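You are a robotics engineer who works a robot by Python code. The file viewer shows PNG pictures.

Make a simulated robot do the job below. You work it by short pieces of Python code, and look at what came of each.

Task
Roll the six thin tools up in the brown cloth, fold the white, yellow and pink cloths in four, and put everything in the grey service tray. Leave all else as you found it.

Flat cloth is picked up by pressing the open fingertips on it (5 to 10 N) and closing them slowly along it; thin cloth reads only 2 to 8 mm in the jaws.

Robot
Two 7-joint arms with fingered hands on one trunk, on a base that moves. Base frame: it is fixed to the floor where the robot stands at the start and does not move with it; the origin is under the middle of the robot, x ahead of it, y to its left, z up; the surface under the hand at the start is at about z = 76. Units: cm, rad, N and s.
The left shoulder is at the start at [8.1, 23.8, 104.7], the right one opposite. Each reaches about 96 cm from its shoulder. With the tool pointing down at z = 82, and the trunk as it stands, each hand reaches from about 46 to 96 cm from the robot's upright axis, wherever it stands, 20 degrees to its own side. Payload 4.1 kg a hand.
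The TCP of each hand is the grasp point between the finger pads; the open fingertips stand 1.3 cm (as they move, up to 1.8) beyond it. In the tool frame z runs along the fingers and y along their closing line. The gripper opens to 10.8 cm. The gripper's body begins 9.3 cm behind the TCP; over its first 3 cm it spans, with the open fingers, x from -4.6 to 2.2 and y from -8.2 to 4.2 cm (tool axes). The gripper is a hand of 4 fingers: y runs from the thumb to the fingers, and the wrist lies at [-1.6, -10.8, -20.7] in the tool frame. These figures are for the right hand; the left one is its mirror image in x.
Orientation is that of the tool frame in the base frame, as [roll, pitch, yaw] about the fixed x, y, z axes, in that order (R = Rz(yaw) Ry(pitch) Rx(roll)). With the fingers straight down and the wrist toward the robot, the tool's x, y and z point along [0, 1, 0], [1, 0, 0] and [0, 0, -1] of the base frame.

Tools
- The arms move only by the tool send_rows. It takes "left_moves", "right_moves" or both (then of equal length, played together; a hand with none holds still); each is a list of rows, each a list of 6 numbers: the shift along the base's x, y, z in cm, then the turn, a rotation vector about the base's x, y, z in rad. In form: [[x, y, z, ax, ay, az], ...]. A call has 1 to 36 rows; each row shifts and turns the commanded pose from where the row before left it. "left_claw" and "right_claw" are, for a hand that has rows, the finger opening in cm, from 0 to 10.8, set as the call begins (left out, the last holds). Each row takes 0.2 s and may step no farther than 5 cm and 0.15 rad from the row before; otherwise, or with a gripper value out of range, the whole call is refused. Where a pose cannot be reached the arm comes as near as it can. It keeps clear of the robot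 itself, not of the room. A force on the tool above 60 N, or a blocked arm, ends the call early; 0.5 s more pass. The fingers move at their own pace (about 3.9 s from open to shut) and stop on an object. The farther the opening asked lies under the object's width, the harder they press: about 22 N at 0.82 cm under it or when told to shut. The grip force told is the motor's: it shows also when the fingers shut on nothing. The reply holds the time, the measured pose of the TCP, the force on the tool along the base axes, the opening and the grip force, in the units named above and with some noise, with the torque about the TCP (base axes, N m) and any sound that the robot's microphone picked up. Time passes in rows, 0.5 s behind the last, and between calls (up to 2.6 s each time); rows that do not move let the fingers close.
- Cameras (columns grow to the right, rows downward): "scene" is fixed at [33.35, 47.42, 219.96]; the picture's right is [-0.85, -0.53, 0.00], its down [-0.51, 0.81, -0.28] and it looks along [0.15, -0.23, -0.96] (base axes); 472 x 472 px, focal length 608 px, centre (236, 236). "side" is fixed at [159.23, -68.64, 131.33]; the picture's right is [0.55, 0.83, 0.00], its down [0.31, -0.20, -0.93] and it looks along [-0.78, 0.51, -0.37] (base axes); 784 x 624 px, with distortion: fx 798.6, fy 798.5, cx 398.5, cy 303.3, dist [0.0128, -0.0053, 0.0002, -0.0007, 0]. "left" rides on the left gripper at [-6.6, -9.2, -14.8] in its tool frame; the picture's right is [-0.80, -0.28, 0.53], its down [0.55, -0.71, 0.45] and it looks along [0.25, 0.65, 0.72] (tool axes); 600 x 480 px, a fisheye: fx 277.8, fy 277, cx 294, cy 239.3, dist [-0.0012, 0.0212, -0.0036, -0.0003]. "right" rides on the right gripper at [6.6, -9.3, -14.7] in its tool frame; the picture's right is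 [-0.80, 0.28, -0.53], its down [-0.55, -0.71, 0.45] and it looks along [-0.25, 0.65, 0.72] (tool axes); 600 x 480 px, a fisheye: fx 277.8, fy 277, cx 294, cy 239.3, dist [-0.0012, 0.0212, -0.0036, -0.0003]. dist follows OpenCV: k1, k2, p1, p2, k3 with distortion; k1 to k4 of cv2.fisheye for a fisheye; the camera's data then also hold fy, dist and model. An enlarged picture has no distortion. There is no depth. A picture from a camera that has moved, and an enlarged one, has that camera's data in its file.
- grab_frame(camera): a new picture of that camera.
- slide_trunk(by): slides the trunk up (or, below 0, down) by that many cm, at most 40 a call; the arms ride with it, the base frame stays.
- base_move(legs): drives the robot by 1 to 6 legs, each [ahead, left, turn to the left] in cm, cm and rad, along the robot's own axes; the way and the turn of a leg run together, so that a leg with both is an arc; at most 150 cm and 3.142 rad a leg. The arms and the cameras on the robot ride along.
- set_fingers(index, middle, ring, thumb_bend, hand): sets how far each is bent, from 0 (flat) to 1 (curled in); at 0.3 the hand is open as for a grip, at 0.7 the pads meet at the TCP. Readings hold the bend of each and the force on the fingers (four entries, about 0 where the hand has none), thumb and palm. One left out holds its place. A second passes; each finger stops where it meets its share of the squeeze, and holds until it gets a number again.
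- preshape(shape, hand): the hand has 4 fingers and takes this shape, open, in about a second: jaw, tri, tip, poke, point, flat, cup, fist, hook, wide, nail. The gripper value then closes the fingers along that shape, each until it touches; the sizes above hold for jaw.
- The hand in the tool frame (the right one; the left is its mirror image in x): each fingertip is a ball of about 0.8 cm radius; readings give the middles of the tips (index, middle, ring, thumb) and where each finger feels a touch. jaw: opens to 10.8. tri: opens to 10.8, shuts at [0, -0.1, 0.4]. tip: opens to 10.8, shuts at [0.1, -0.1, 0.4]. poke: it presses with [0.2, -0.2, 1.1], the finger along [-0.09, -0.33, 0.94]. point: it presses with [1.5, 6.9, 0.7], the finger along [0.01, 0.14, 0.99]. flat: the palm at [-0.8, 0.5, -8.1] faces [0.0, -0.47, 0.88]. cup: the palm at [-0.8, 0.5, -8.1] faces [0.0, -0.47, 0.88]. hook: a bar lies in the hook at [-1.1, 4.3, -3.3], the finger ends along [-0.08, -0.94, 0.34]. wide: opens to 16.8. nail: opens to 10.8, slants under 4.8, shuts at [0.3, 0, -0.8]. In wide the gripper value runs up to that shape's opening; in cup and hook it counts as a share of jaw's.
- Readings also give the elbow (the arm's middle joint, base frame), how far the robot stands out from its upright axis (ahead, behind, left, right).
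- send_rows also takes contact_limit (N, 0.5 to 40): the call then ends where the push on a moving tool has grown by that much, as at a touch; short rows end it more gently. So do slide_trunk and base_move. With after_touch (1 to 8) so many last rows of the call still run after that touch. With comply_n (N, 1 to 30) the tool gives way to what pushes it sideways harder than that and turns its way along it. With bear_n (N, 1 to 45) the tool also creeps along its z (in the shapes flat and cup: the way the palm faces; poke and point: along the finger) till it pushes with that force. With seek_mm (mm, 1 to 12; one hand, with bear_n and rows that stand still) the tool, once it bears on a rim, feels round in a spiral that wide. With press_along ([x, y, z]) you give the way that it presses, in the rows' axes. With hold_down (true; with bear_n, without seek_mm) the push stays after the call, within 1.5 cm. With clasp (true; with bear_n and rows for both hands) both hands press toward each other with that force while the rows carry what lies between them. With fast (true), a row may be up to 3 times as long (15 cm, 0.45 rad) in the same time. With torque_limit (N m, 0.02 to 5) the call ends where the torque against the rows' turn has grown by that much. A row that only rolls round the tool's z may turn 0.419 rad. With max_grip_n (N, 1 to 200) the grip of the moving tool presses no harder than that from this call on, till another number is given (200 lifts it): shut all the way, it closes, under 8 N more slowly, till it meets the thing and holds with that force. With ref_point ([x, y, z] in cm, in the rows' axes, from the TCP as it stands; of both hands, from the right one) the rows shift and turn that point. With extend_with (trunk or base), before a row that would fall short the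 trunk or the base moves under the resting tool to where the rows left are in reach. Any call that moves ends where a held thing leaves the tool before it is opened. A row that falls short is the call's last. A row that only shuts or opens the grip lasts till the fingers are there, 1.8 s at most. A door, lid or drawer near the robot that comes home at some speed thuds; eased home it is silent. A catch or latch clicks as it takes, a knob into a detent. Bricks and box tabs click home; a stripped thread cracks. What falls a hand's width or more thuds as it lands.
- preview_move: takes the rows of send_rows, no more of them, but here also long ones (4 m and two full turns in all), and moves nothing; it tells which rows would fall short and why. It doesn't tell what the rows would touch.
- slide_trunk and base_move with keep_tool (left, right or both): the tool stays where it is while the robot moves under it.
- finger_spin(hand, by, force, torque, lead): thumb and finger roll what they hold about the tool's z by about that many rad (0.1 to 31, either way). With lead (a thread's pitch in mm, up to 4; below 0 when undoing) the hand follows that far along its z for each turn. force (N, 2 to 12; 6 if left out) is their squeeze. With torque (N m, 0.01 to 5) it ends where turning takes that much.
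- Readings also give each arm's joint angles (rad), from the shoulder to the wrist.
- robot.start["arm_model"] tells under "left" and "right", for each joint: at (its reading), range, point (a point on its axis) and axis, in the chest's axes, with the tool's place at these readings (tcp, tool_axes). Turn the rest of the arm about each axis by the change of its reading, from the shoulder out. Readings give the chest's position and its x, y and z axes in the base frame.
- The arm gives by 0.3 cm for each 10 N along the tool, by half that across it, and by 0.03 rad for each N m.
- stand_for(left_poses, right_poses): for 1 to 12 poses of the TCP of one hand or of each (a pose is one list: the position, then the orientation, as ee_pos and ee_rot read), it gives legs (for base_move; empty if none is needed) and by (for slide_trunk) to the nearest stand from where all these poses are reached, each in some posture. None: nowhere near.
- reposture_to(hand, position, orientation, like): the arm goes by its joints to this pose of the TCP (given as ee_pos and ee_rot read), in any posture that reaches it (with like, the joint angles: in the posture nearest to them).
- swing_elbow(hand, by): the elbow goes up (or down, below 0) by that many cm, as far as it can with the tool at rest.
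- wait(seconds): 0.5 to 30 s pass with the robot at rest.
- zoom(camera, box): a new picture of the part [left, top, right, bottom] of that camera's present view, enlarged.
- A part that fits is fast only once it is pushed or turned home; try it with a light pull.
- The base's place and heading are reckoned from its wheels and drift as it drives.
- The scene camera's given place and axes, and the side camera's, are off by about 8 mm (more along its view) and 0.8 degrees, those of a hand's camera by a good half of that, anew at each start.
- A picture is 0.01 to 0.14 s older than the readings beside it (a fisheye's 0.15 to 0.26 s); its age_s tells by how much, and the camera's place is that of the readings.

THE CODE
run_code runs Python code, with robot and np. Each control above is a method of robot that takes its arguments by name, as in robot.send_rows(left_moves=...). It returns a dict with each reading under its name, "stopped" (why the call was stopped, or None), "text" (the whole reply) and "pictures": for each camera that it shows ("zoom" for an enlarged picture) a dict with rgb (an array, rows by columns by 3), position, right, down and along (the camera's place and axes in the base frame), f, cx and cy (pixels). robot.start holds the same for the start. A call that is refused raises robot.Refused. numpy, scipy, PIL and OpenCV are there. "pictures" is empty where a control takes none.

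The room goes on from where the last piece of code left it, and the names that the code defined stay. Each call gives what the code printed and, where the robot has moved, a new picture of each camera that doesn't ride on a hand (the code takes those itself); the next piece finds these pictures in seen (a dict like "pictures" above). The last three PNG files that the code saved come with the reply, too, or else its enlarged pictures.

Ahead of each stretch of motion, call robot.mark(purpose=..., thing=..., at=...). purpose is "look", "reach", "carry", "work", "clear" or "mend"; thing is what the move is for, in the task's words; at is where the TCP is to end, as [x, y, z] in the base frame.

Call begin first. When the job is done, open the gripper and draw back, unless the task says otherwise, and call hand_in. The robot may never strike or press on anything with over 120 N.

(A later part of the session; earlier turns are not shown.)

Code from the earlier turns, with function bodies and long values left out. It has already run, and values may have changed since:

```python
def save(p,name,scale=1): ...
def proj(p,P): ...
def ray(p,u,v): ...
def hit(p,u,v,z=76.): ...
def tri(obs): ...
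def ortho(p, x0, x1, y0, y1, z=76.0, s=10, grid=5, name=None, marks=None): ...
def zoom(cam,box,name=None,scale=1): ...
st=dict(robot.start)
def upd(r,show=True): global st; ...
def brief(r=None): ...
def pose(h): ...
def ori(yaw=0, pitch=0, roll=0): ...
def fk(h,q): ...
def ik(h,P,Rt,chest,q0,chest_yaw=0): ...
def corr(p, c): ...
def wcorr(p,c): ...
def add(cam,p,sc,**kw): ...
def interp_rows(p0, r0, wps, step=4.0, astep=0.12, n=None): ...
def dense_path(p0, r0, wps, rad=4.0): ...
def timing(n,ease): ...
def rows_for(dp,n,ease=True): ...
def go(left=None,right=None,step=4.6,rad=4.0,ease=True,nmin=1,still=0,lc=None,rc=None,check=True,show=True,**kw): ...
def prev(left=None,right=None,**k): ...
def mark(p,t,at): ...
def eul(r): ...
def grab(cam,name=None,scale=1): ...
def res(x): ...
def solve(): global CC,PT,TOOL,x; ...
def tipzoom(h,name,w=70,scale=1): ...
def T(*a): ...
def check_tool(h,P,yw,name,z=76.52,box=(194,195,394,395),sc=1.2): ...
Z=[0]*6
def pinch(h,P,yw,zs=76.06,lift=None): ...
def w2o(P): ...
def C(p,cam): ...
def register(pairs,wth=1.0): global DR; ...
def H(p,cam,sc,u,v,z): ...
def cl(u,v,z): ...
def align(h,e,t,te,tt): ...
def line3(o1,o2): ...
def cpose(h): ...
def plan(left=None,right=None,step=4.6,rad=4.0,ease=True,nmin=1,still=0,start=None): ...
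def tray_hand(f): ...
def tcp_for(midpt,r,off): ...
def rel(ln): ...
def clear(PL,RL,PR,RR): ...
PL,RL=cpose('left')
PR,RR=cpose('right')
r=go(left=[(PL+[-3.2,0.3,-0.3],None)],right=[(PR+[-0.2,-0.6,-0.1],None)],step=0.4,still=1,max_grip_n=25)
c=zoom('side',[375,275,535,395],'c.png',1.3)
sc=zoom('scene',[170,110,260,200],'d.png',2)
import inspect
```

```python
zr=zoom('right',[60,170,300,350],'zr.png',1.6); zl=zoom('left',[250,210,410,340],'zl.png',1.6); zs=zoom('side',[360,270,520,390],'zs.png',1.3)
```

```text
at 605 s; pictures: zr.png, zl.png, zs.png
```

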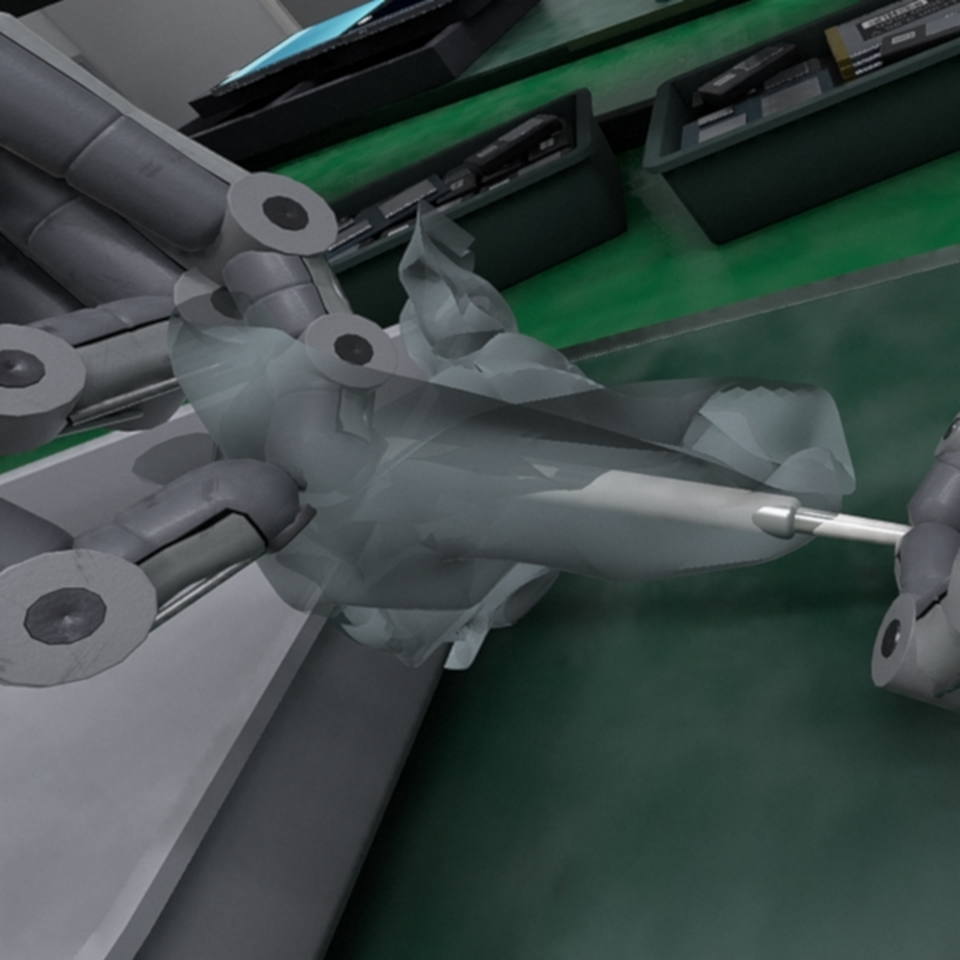

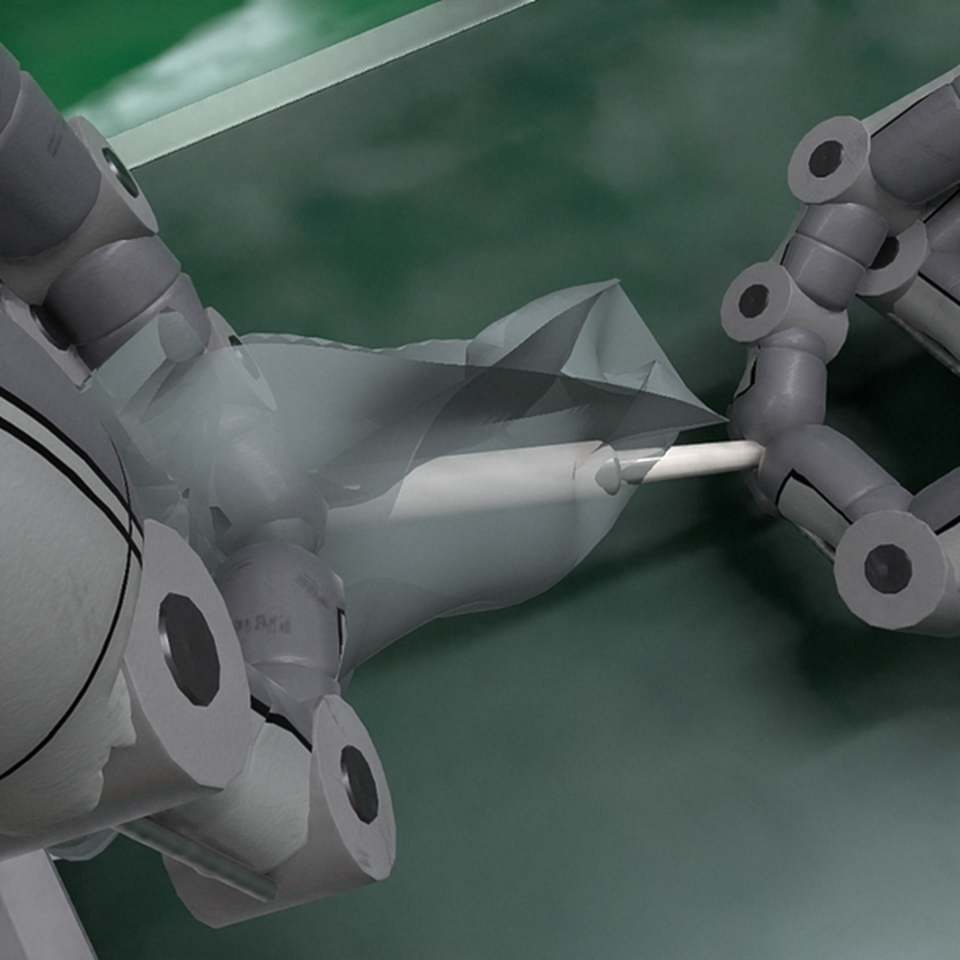

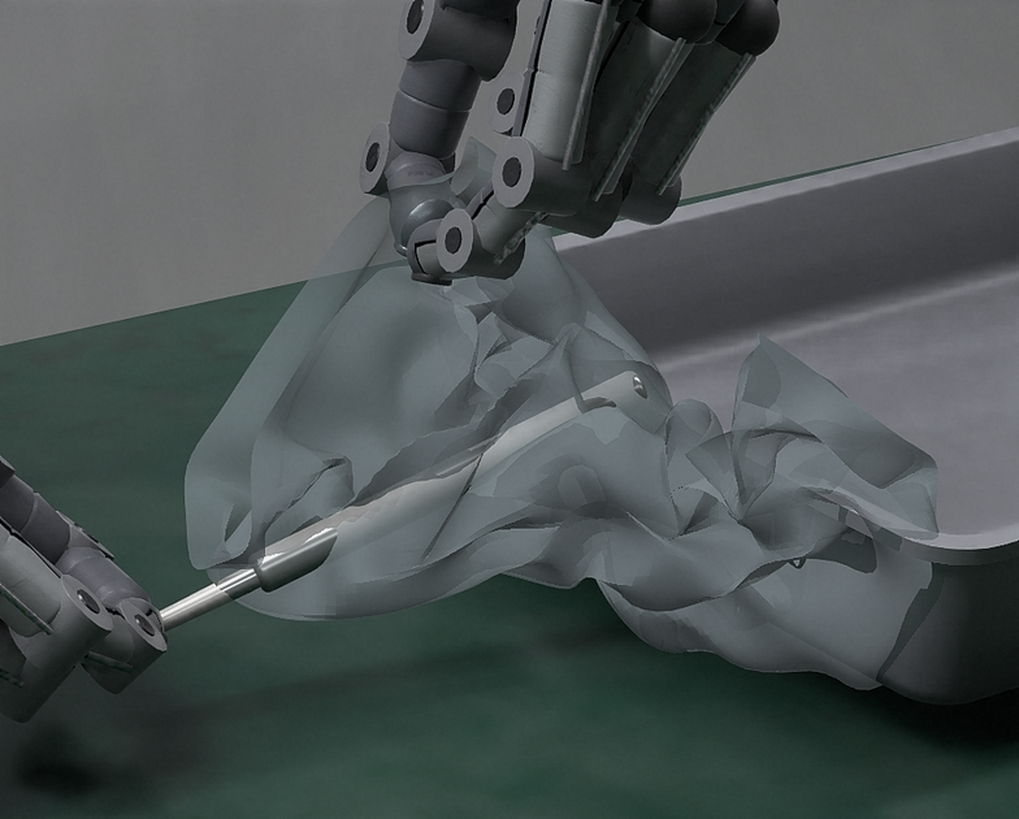

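```python
pR,RR=cpose('right'); print(pR)
tgt=pR+np.array([-0.5,-2.8,0.6])
mark('mend','silver tool',tgt)
r=go(right=[(tgt,None)],step=0.5,still=2,contact_limit=22)
print(r['stopped']); print(r['text'][:1500])
robot.wait(seconds=0.5)
zr=zoom('right',[60,170,300,350],'zr.png',1.6); zl=zoom('left',[250,210,430,350],'zl.png',1.6); zs=zoom('side',[350,270,520,400],'zs.png',1.3)
```

```text
[ 67.79 -10.5   77.84]
t=607.9 stopped=None
 L p=[66.17, -1.52, 84.92] r=[3.14, 0.435, 1.387] F=[0.0, -3.5, 0.0] gap=0.0 g=22.0 elb=[39.9, 39.8, 99.2]
 R p=[67.29, -13.16, 78.49] r=[-3.133, -0.911, 1.215] F=[-0.1, 5.2, -2.1] gap=0.0 g=22.0 elb=[29.0, -50.1, 97.8]
None
t: 607.9
left_ee_pos: [66.17, -1.52, 84.92]
left_ee_rot: [3.14, 0.435, 1.387]
left_wrist_force: [0.0, -3.5, 0.0]
left_mean force: [0.03, -4.0, -0.02]
left_torque: [0.16, -0.03, -0.17]
left_finger_gap: 0.0
left_grasp_force: 22.0
left_shape: nail
left_bend: [0.74, 1.0, 1.0, 0.29]
left_finger forces: [0.0, 0.0, 0.0, 0.0, 0.0, 0.0]
left_fingertips: [[-0.29, 0.45, -0.62], [1.02, -0.22, -6.38], [2.68, -0.41, -7.09], [-0.19, -0.95, -0.98]]
left_joint angles: [0.829, 0.592, -1.087, 1.888, 0.532, -1.037, 1.37]
left_elbow: [39.9, 39.8, 99.2]
right_ee_pos: [67.29, -13.16, 78.49]
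right_ee_rot: [-3.133, -0.911, 1.215]
right_wrist_force: [-0.1, 5.2, -2.1]
right_mean force: [-0.14, 5.85, -1.84]
right_torque: [0.24, -0.16, -0.3]
right_finger_gap: 0.0
right_grasp_force: 22.0
right_shape: nail
right_bend: [0.74, 1.0, 1.0, 0.24]
right_finger forces: [20.4, 0.0, 0.0, 0.1, 23.4, 0.1]
right_fingertips: [[0.37, 0.39, -0.74], [-0.9, -0.32, -6.25], [-2.71, -0.36, -7.11], [0.19, -0.89, -0.85]]
right_touch: [[0.33, -0.07, -0.41], -, -, [0.53, -0.36, -0.06]]
right_joint angles: [0.49, 0.902, -1.131, 1.775, -0.279, -0.508, 2.506]
right_elbow: [29.0, -50.1, 97.8]
right joints allow a turn about the tool's z of: [2.094, -6.283]
trunk travel left (down, up): [-69.8, 24.2]
robot x, y, heading: [3.11, 0.22, 0.02]
stands out: [68.0, 29.0, 46.0, 58.0]
chest position: [3.76, 0.2, 119.22]
chest axes: [[0.9999, 0.0168, -0.0039], [-0.0168, 0.9999, 0.0007], [0.0039, -0.0006, 1.0]]
at 609 s; pictures: scene, side, zr.png, zl.png, zs.png
```

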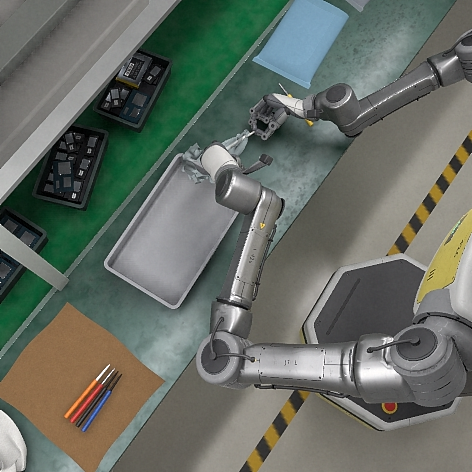

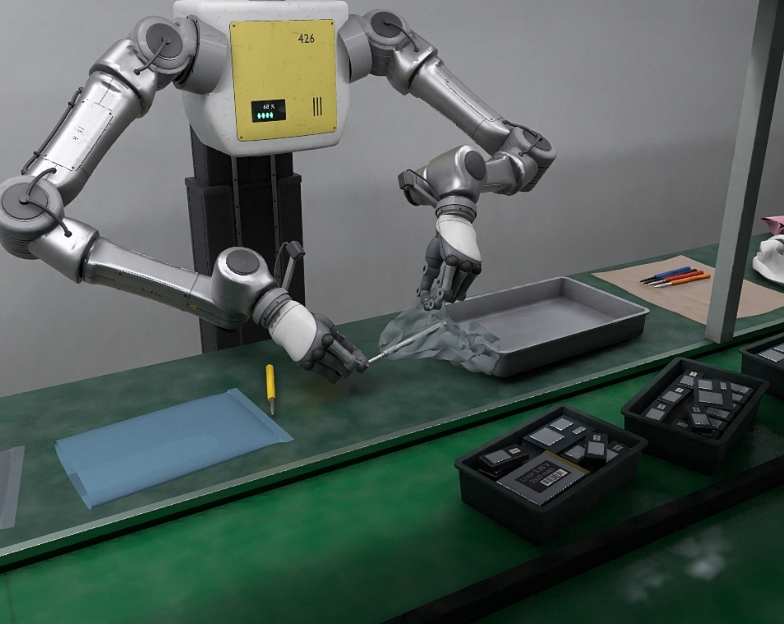

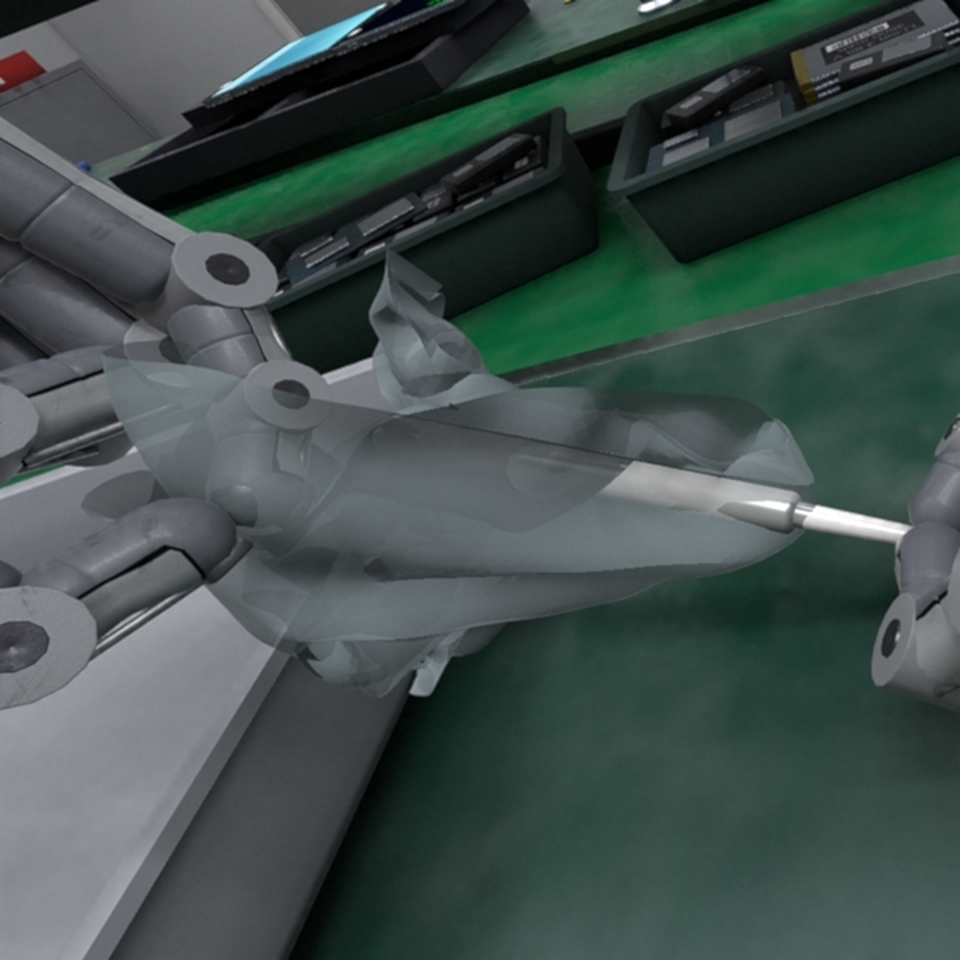

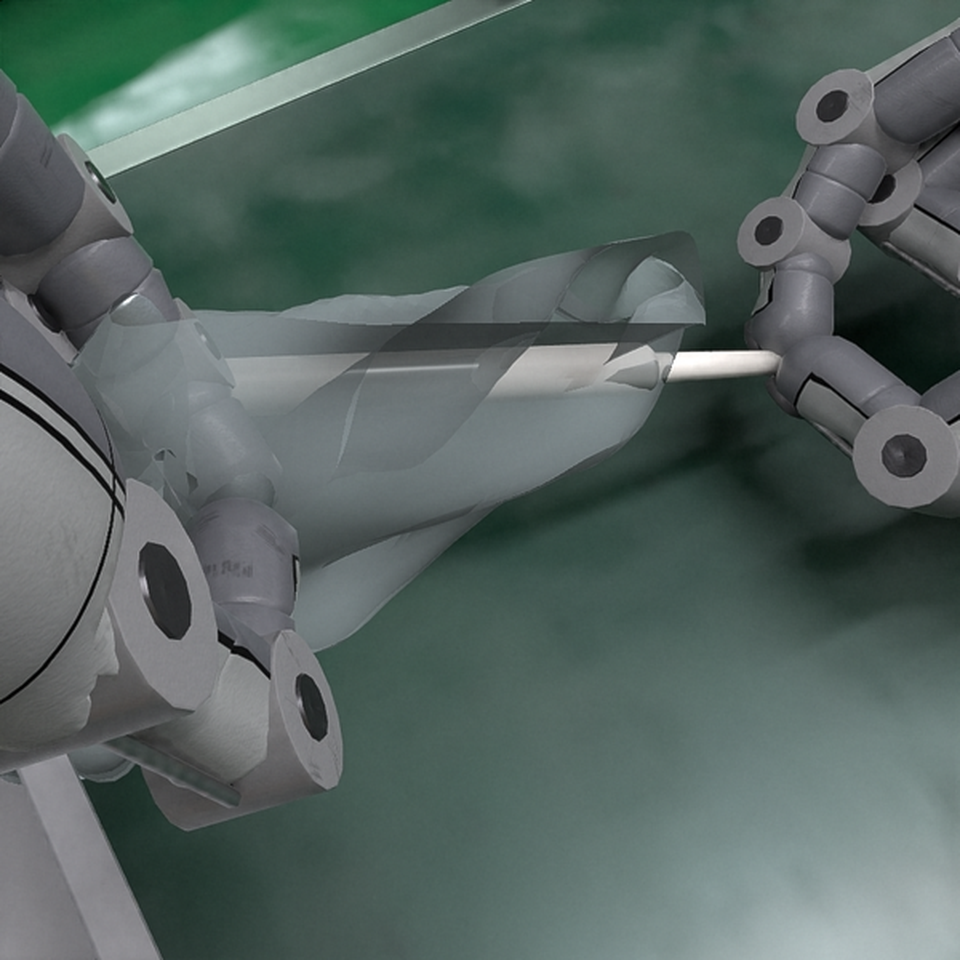

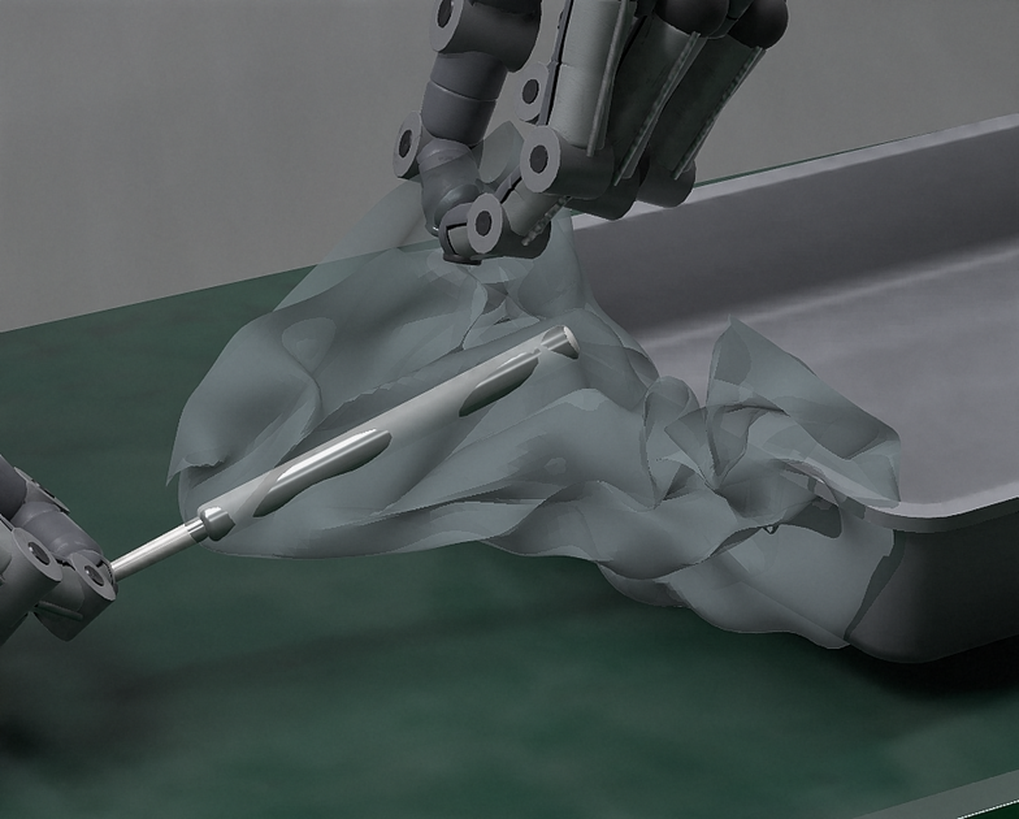

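```python
pR,RR=cpose('right'); print(pR)
tgt=pR+np.array([-0.3,-2.4,0.0])
mark('mend','silver tool',tgt)
r=go(right=[(tgt,None)],step=0.3,still=2,contact_limit=16,ease=False)
print(r['stopped']); print(r.get('right_finger forces'), r.get('right_touch'))
r=robot.wait(seconds=0.5); upd(r,True)
zr=zoom('right',[60,170,300,350],'zr.png',1.6); zl=zoom('left',[250,190,450,350],'zl.png',1.6); zs=zoom('side',[340,270,520,400],'zs.png',1.3)
```

```text
[ 67.29 -13.16  78.49]
t=612.2 stopped=None
 L p=[66.08, -1.75, 84.87] r=[3.142, 0.436, 1.384] F=[-0.2, -9.7, -0.2] gap=0.0 g=21.7 elb=[39.91, 39.6, 99.2]
 R p=[67.03, -15.29, 78.63] r=[-3.133, -0.913, 1.219] F=[0.9, 11.4, 0.7] gap=0.0 g=22.0 elb=[27.8, -51.2, 98.4]
None
[20.5, 0.1, 0.0, 0.1, 23.2, 0.0] [[0.26, 0.01, -0.39], None, None, [0.6, -0.37, -0.08]]
t=612.7 stopped=None
 L p=[66.09, -1.72, 84.86] r=[3.142, 0.435, 1.386] F=[-0.1, -9.0, -0.1] gap=0.0 g=22.4 elb=[39.91, 39.6, 99.2]
 R p=[66.99, -15.29, 78.59] r=[-3.133, -0.913, 1.219] F=[1.1, 10.9, 0.6] gap=0.0 g=22.2 elb=[27.8, -51.2, 98.4]
at 614 s; pictures: scene, side, zr.png, zl.png, zs.png
```

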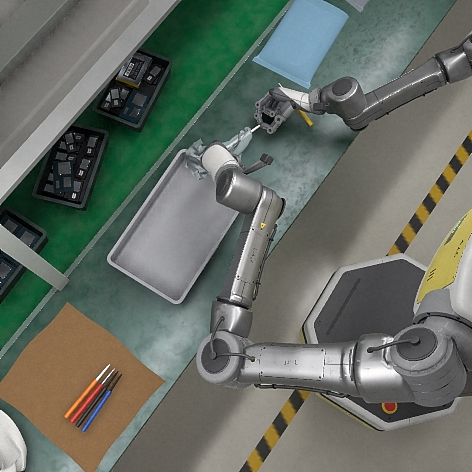

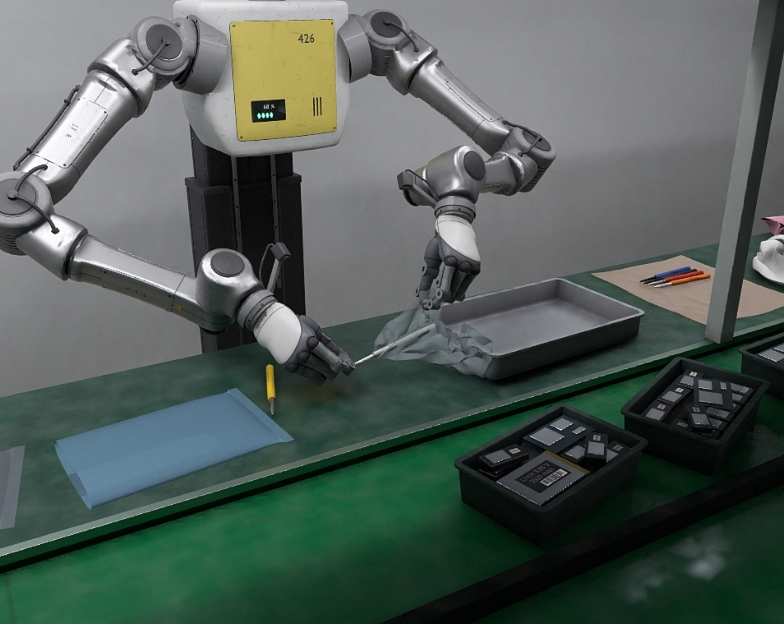

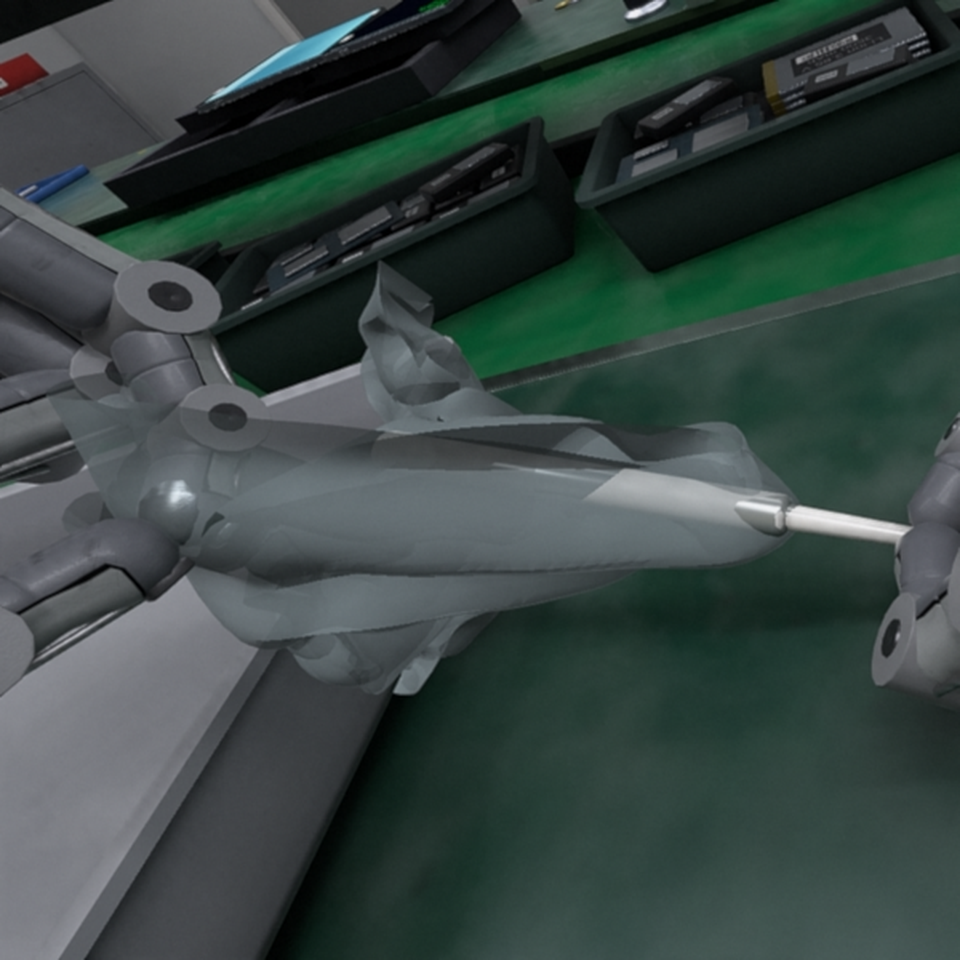

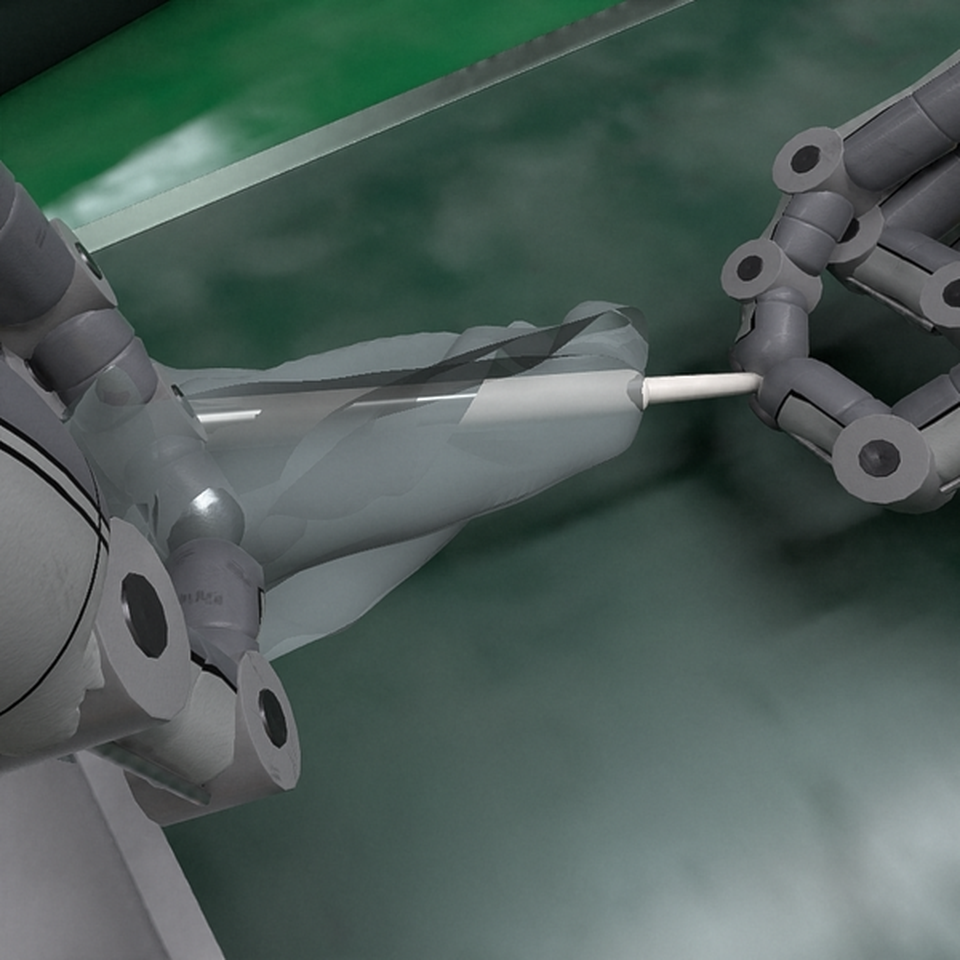

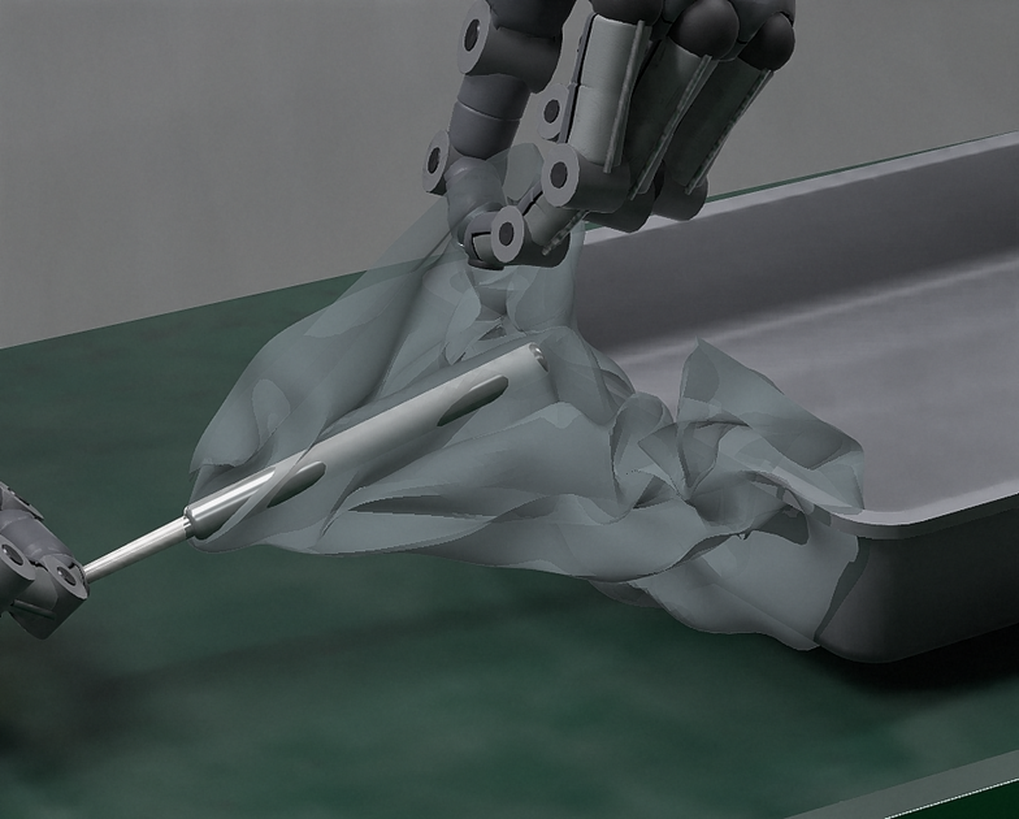

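```python
S,res=T(('side',zs,1.3,190,523),('left',zl,1.6,643,390),('right',zr,1.6,784,516)); print('shoulder',S,res)
Q,res=T(('side',zs,1.3,88,574),('left',zl,1.6,757,382),('right',zr,1.6,905,532)); print('near pinch',Q,res)
ln=line3(('side',zs,1.3,(88,574),(535,355)),('left',zl,1.6,(757,382),(210,425)))
print(ln)
pR,RR=pose('right'); print(pR+RR.apply([0.43,-0.18,-0.24]))
pL,RL=pose('left')
for n,p in dict(idxtip=[-0.29,0.45,-0.62],dip=[-0.5,2.3,-2.2],pip=[-0.8,3.8,-4.5],mcp=[-0.8,3.5,-9]).items(): print(n,(pL+RL.apply(p)).round(1))
# tray pose
sc=grab('scene'); 
ortho(C(sc,'scene'),50,90,-20,45,z=80.6,s=14,grid=5,name='o.png')
```

```text
shoulder [ 67.44 -12.12  80.22] [0.2  0.18 0.05]
near pinch [ 66.84 -14.83  79.27] [0.2  0.23 0.05]
plane angle 83.0
(array([ 66.70130395, -15.80755669,  78.78037375]), array([-0.20651558, -0.91910756, -0.33554823]))
[ 66.8476909  -15.16132994  79.07794686]
idxtip [66.5 -1.8 85.5]
dip [68.4 -1.7 87.1]
pip [70.  -1.3 89.3]
mcp [70.1  0.7 93.4]
at 616 s; pictures: o.png
```

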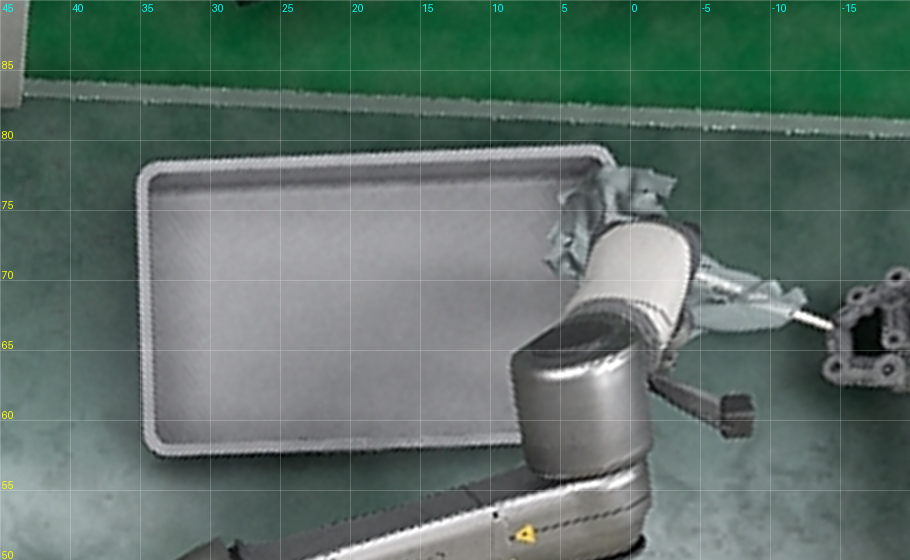

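```python
pR,RR=cpose('right'); pL,RL=cpose('left')
L1=np.array([63.3,-4.3,84.0]); R1=np.array([67.2,-14.0,78.9]); R2=np.array([67.4,-12.6,80.3])
prev(left=[(L1,None),(L1,None)],right=[(R1,None),(R2,ori(-20,0,74))])
print(clear(L1,RL,R2,ori(-20,0,74)))
mark('mend','silver tool',R2)
r=go(left=[(L1,None)],right=[(R1,None)],step=0.7)
r=go(right=[(R2,ori(-20,0,74))],step=0.6,still=2,nmin=9)
zr=zoom('right',[60,130,300,350],'zr.png',1.6); zl=zoom('left',[220,130,440,330],'zl.png',1.6); zs=zoom('side',[340,260,520,400],'zs.png',1.3)
```

```text
every row is in reach
left fingertips at the last pose, as now bent (base frame): [[63.9, -4.0, 84.8], [63.8, -0.4, 89.5], [64.0, 1.5, 89.4], [62.6, -3.6, 85.0]]
right fingertips at the last pose, as now bent (base frame): [[67.5, -13.8, 80.8], [65.0, -18.9, 81.0], [64.4, -20.0, 79.5], [66.4, -13.4, 80.6]]
[(13.9, 'pip', 'pip'), (17.8, 'pip', 'knuck'), (18.7, 'knuck', 'pip')]
t=621.0 stopped=None
 L p=[63.42, -3.89, 84.14] r=[3.14, 0.433, 1.388] F=[1.6, 1.1, 1.6] gap=0.0 g=21.3 elb=[39.2, 38.3, 97.4]
 R p=[67.27, -14.5, 78.75] r=[-3.133, -0.911, 1.215] F=[-0.1, -1.8, -4.3] gap=0.0 g=22.4 elb=[28.3, -50.8, 98.2]
t=624.3 stopped=stopped in row 10 (right hand): the arm was blocked (forearm on something outside); the commanded pose is now the measured one
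 L p=[63.35, -4.0, 84.19] r=[3.14, 0.434, 1.387] F=[0.1, 0.5, 0.8] gap=0.0 g=22.0 elb=[39.3, 38.2, 97.4]
 R p=[67.72, -13.18, 82.36] r=[3.075, -1.28, 1.282] F=[1.2, -0.3, -3.7] gap=0.44 g=22.2 elb=[21.2, -45.0, 88.9]
at 625 s; hardest press of base, trunk or arm so far: 65 N; pictures: scene, side, zr.png, zl.png, zs.png
```

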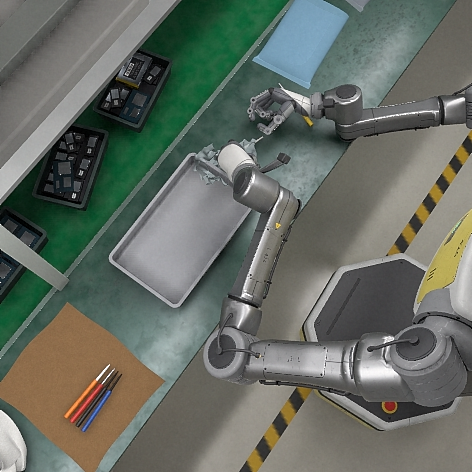

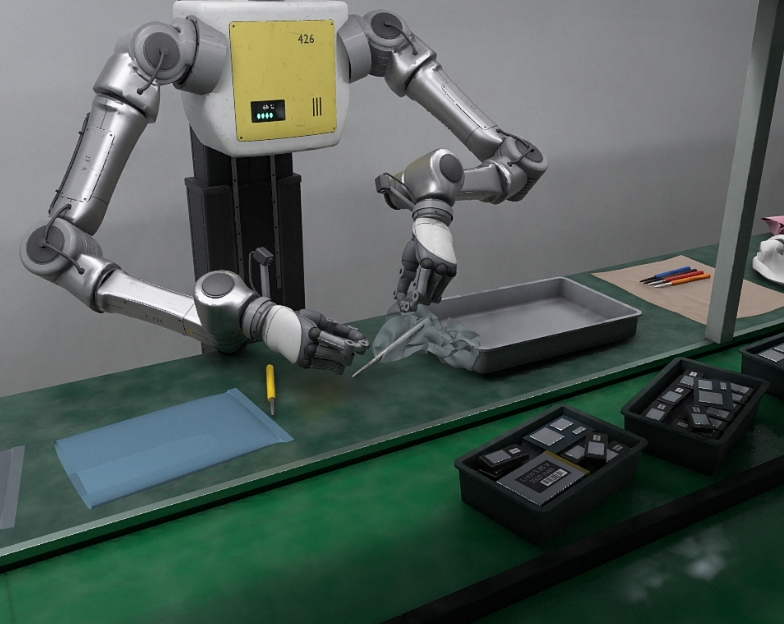

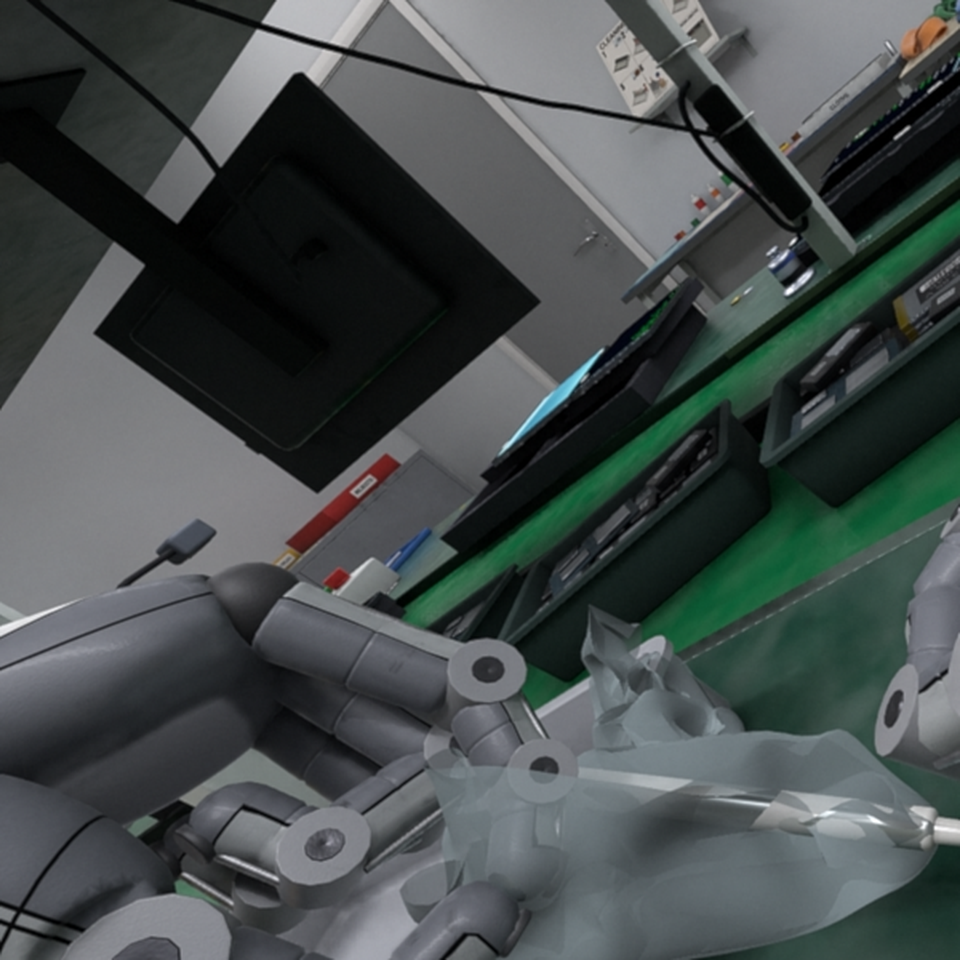

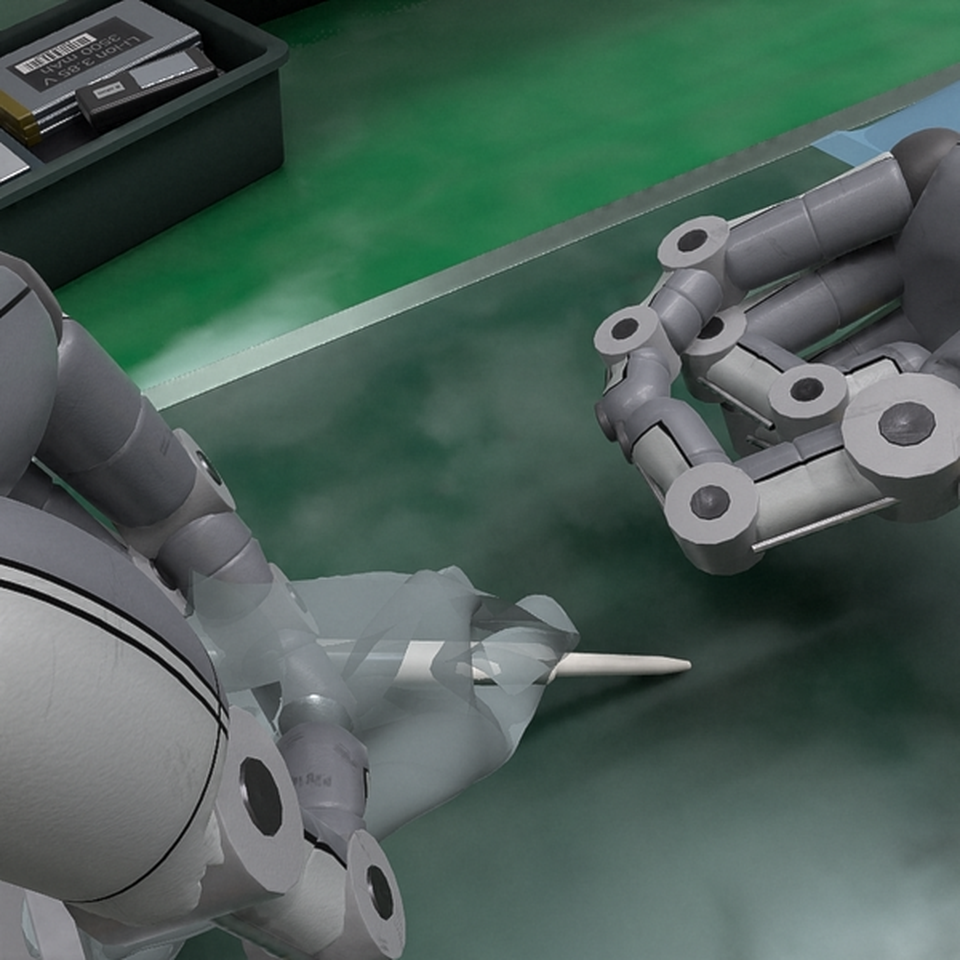

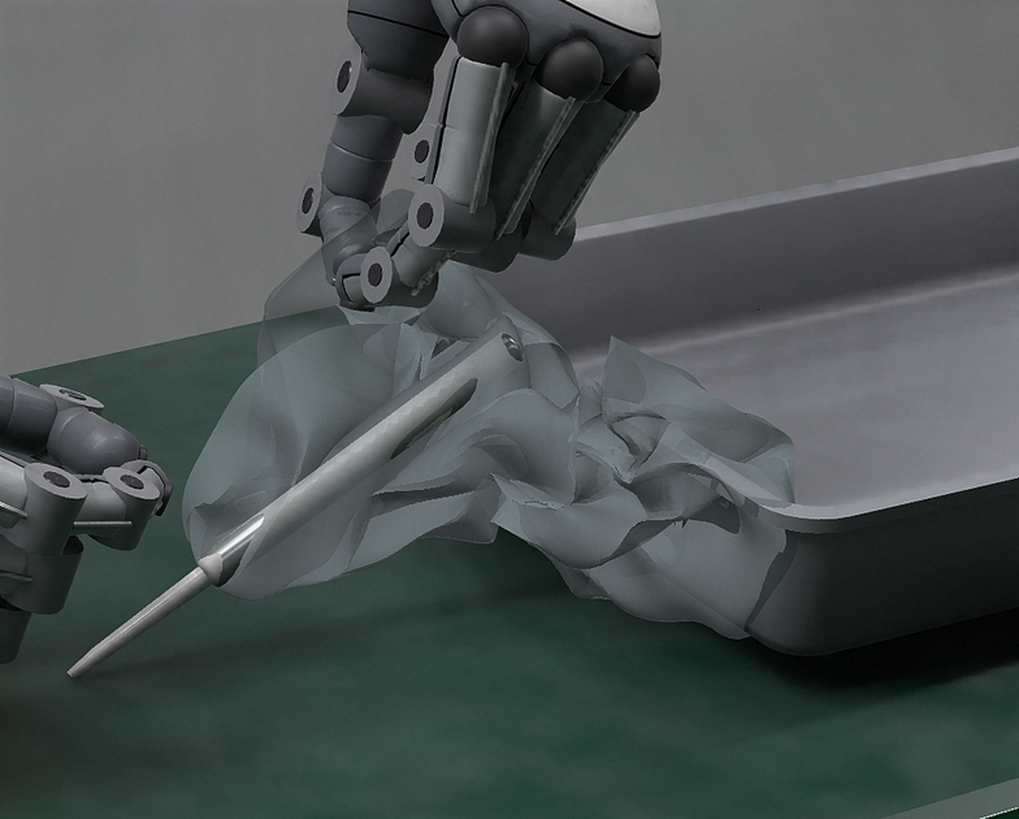

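```python
pR,RR=pose('right'); pL,RL=cpose('left')
mark('mend','silver tool',[66,-19,88])
r=go(left=[(pL,None),(pL+[0,0.3,0.6],None)],right=[(pR+[0,-1.5,3.5],ori(-20,0,66)),(np.array([66,-19,88.]),ori(-20,0,35))],step=1.5,rad=3,lc=3.0,rc=2.4)
r=go(left=[(pL+[0.3,1.5,4.0],None),(np.array([68,8,92.]),ori(-10,0,-25))],step=2.0,still=1)
robot.wait(seconds=0.5)
pl=grab('left','l.png',1.6); zs=zoom('side',[340,270,510,400],'zs.png',1.3); zc=zoom('scene',[185,115,275,205],'zc.png',2)
```

```text
t=629.3 stopped=None
 L p=[63.35, -3.79, 84.63] r=[3.14, 0.433, 1.387] F=[0.4, 0.7, 0.2] gap=3.0 g=0.0 elb=[39.3, 38.5, 97.6]
 R p=[66.0, -18.97, 87.93] r=[-3.142, -0.614, 1.218] F=[0.2, 0.9, -2.2] gap=2.55 g=0.2 elb=[32.5, -55.0, 111.8]
t=631.8 stopped=None
 L p=[68.03, 8.05, 92.07] r=[3.142, 0.433, 1.395] F=[0.1, -0.7, 0.1] gap=2.99 g=0.0 elb=[38.5, 47.1, 105.1]
 R p=[66.05, -18.9, 87.93] r=[3.142, -0.613, 1.218] F=[0.1, 0.5, -2.5] gap=2.55 g=0.1 elb=[32.7, -55.0, 112.2]
at 632 s; hardest press of base, trunk or arm so far: 65 N; pictures: scene, side, l.png, zs.png, zc.png
```

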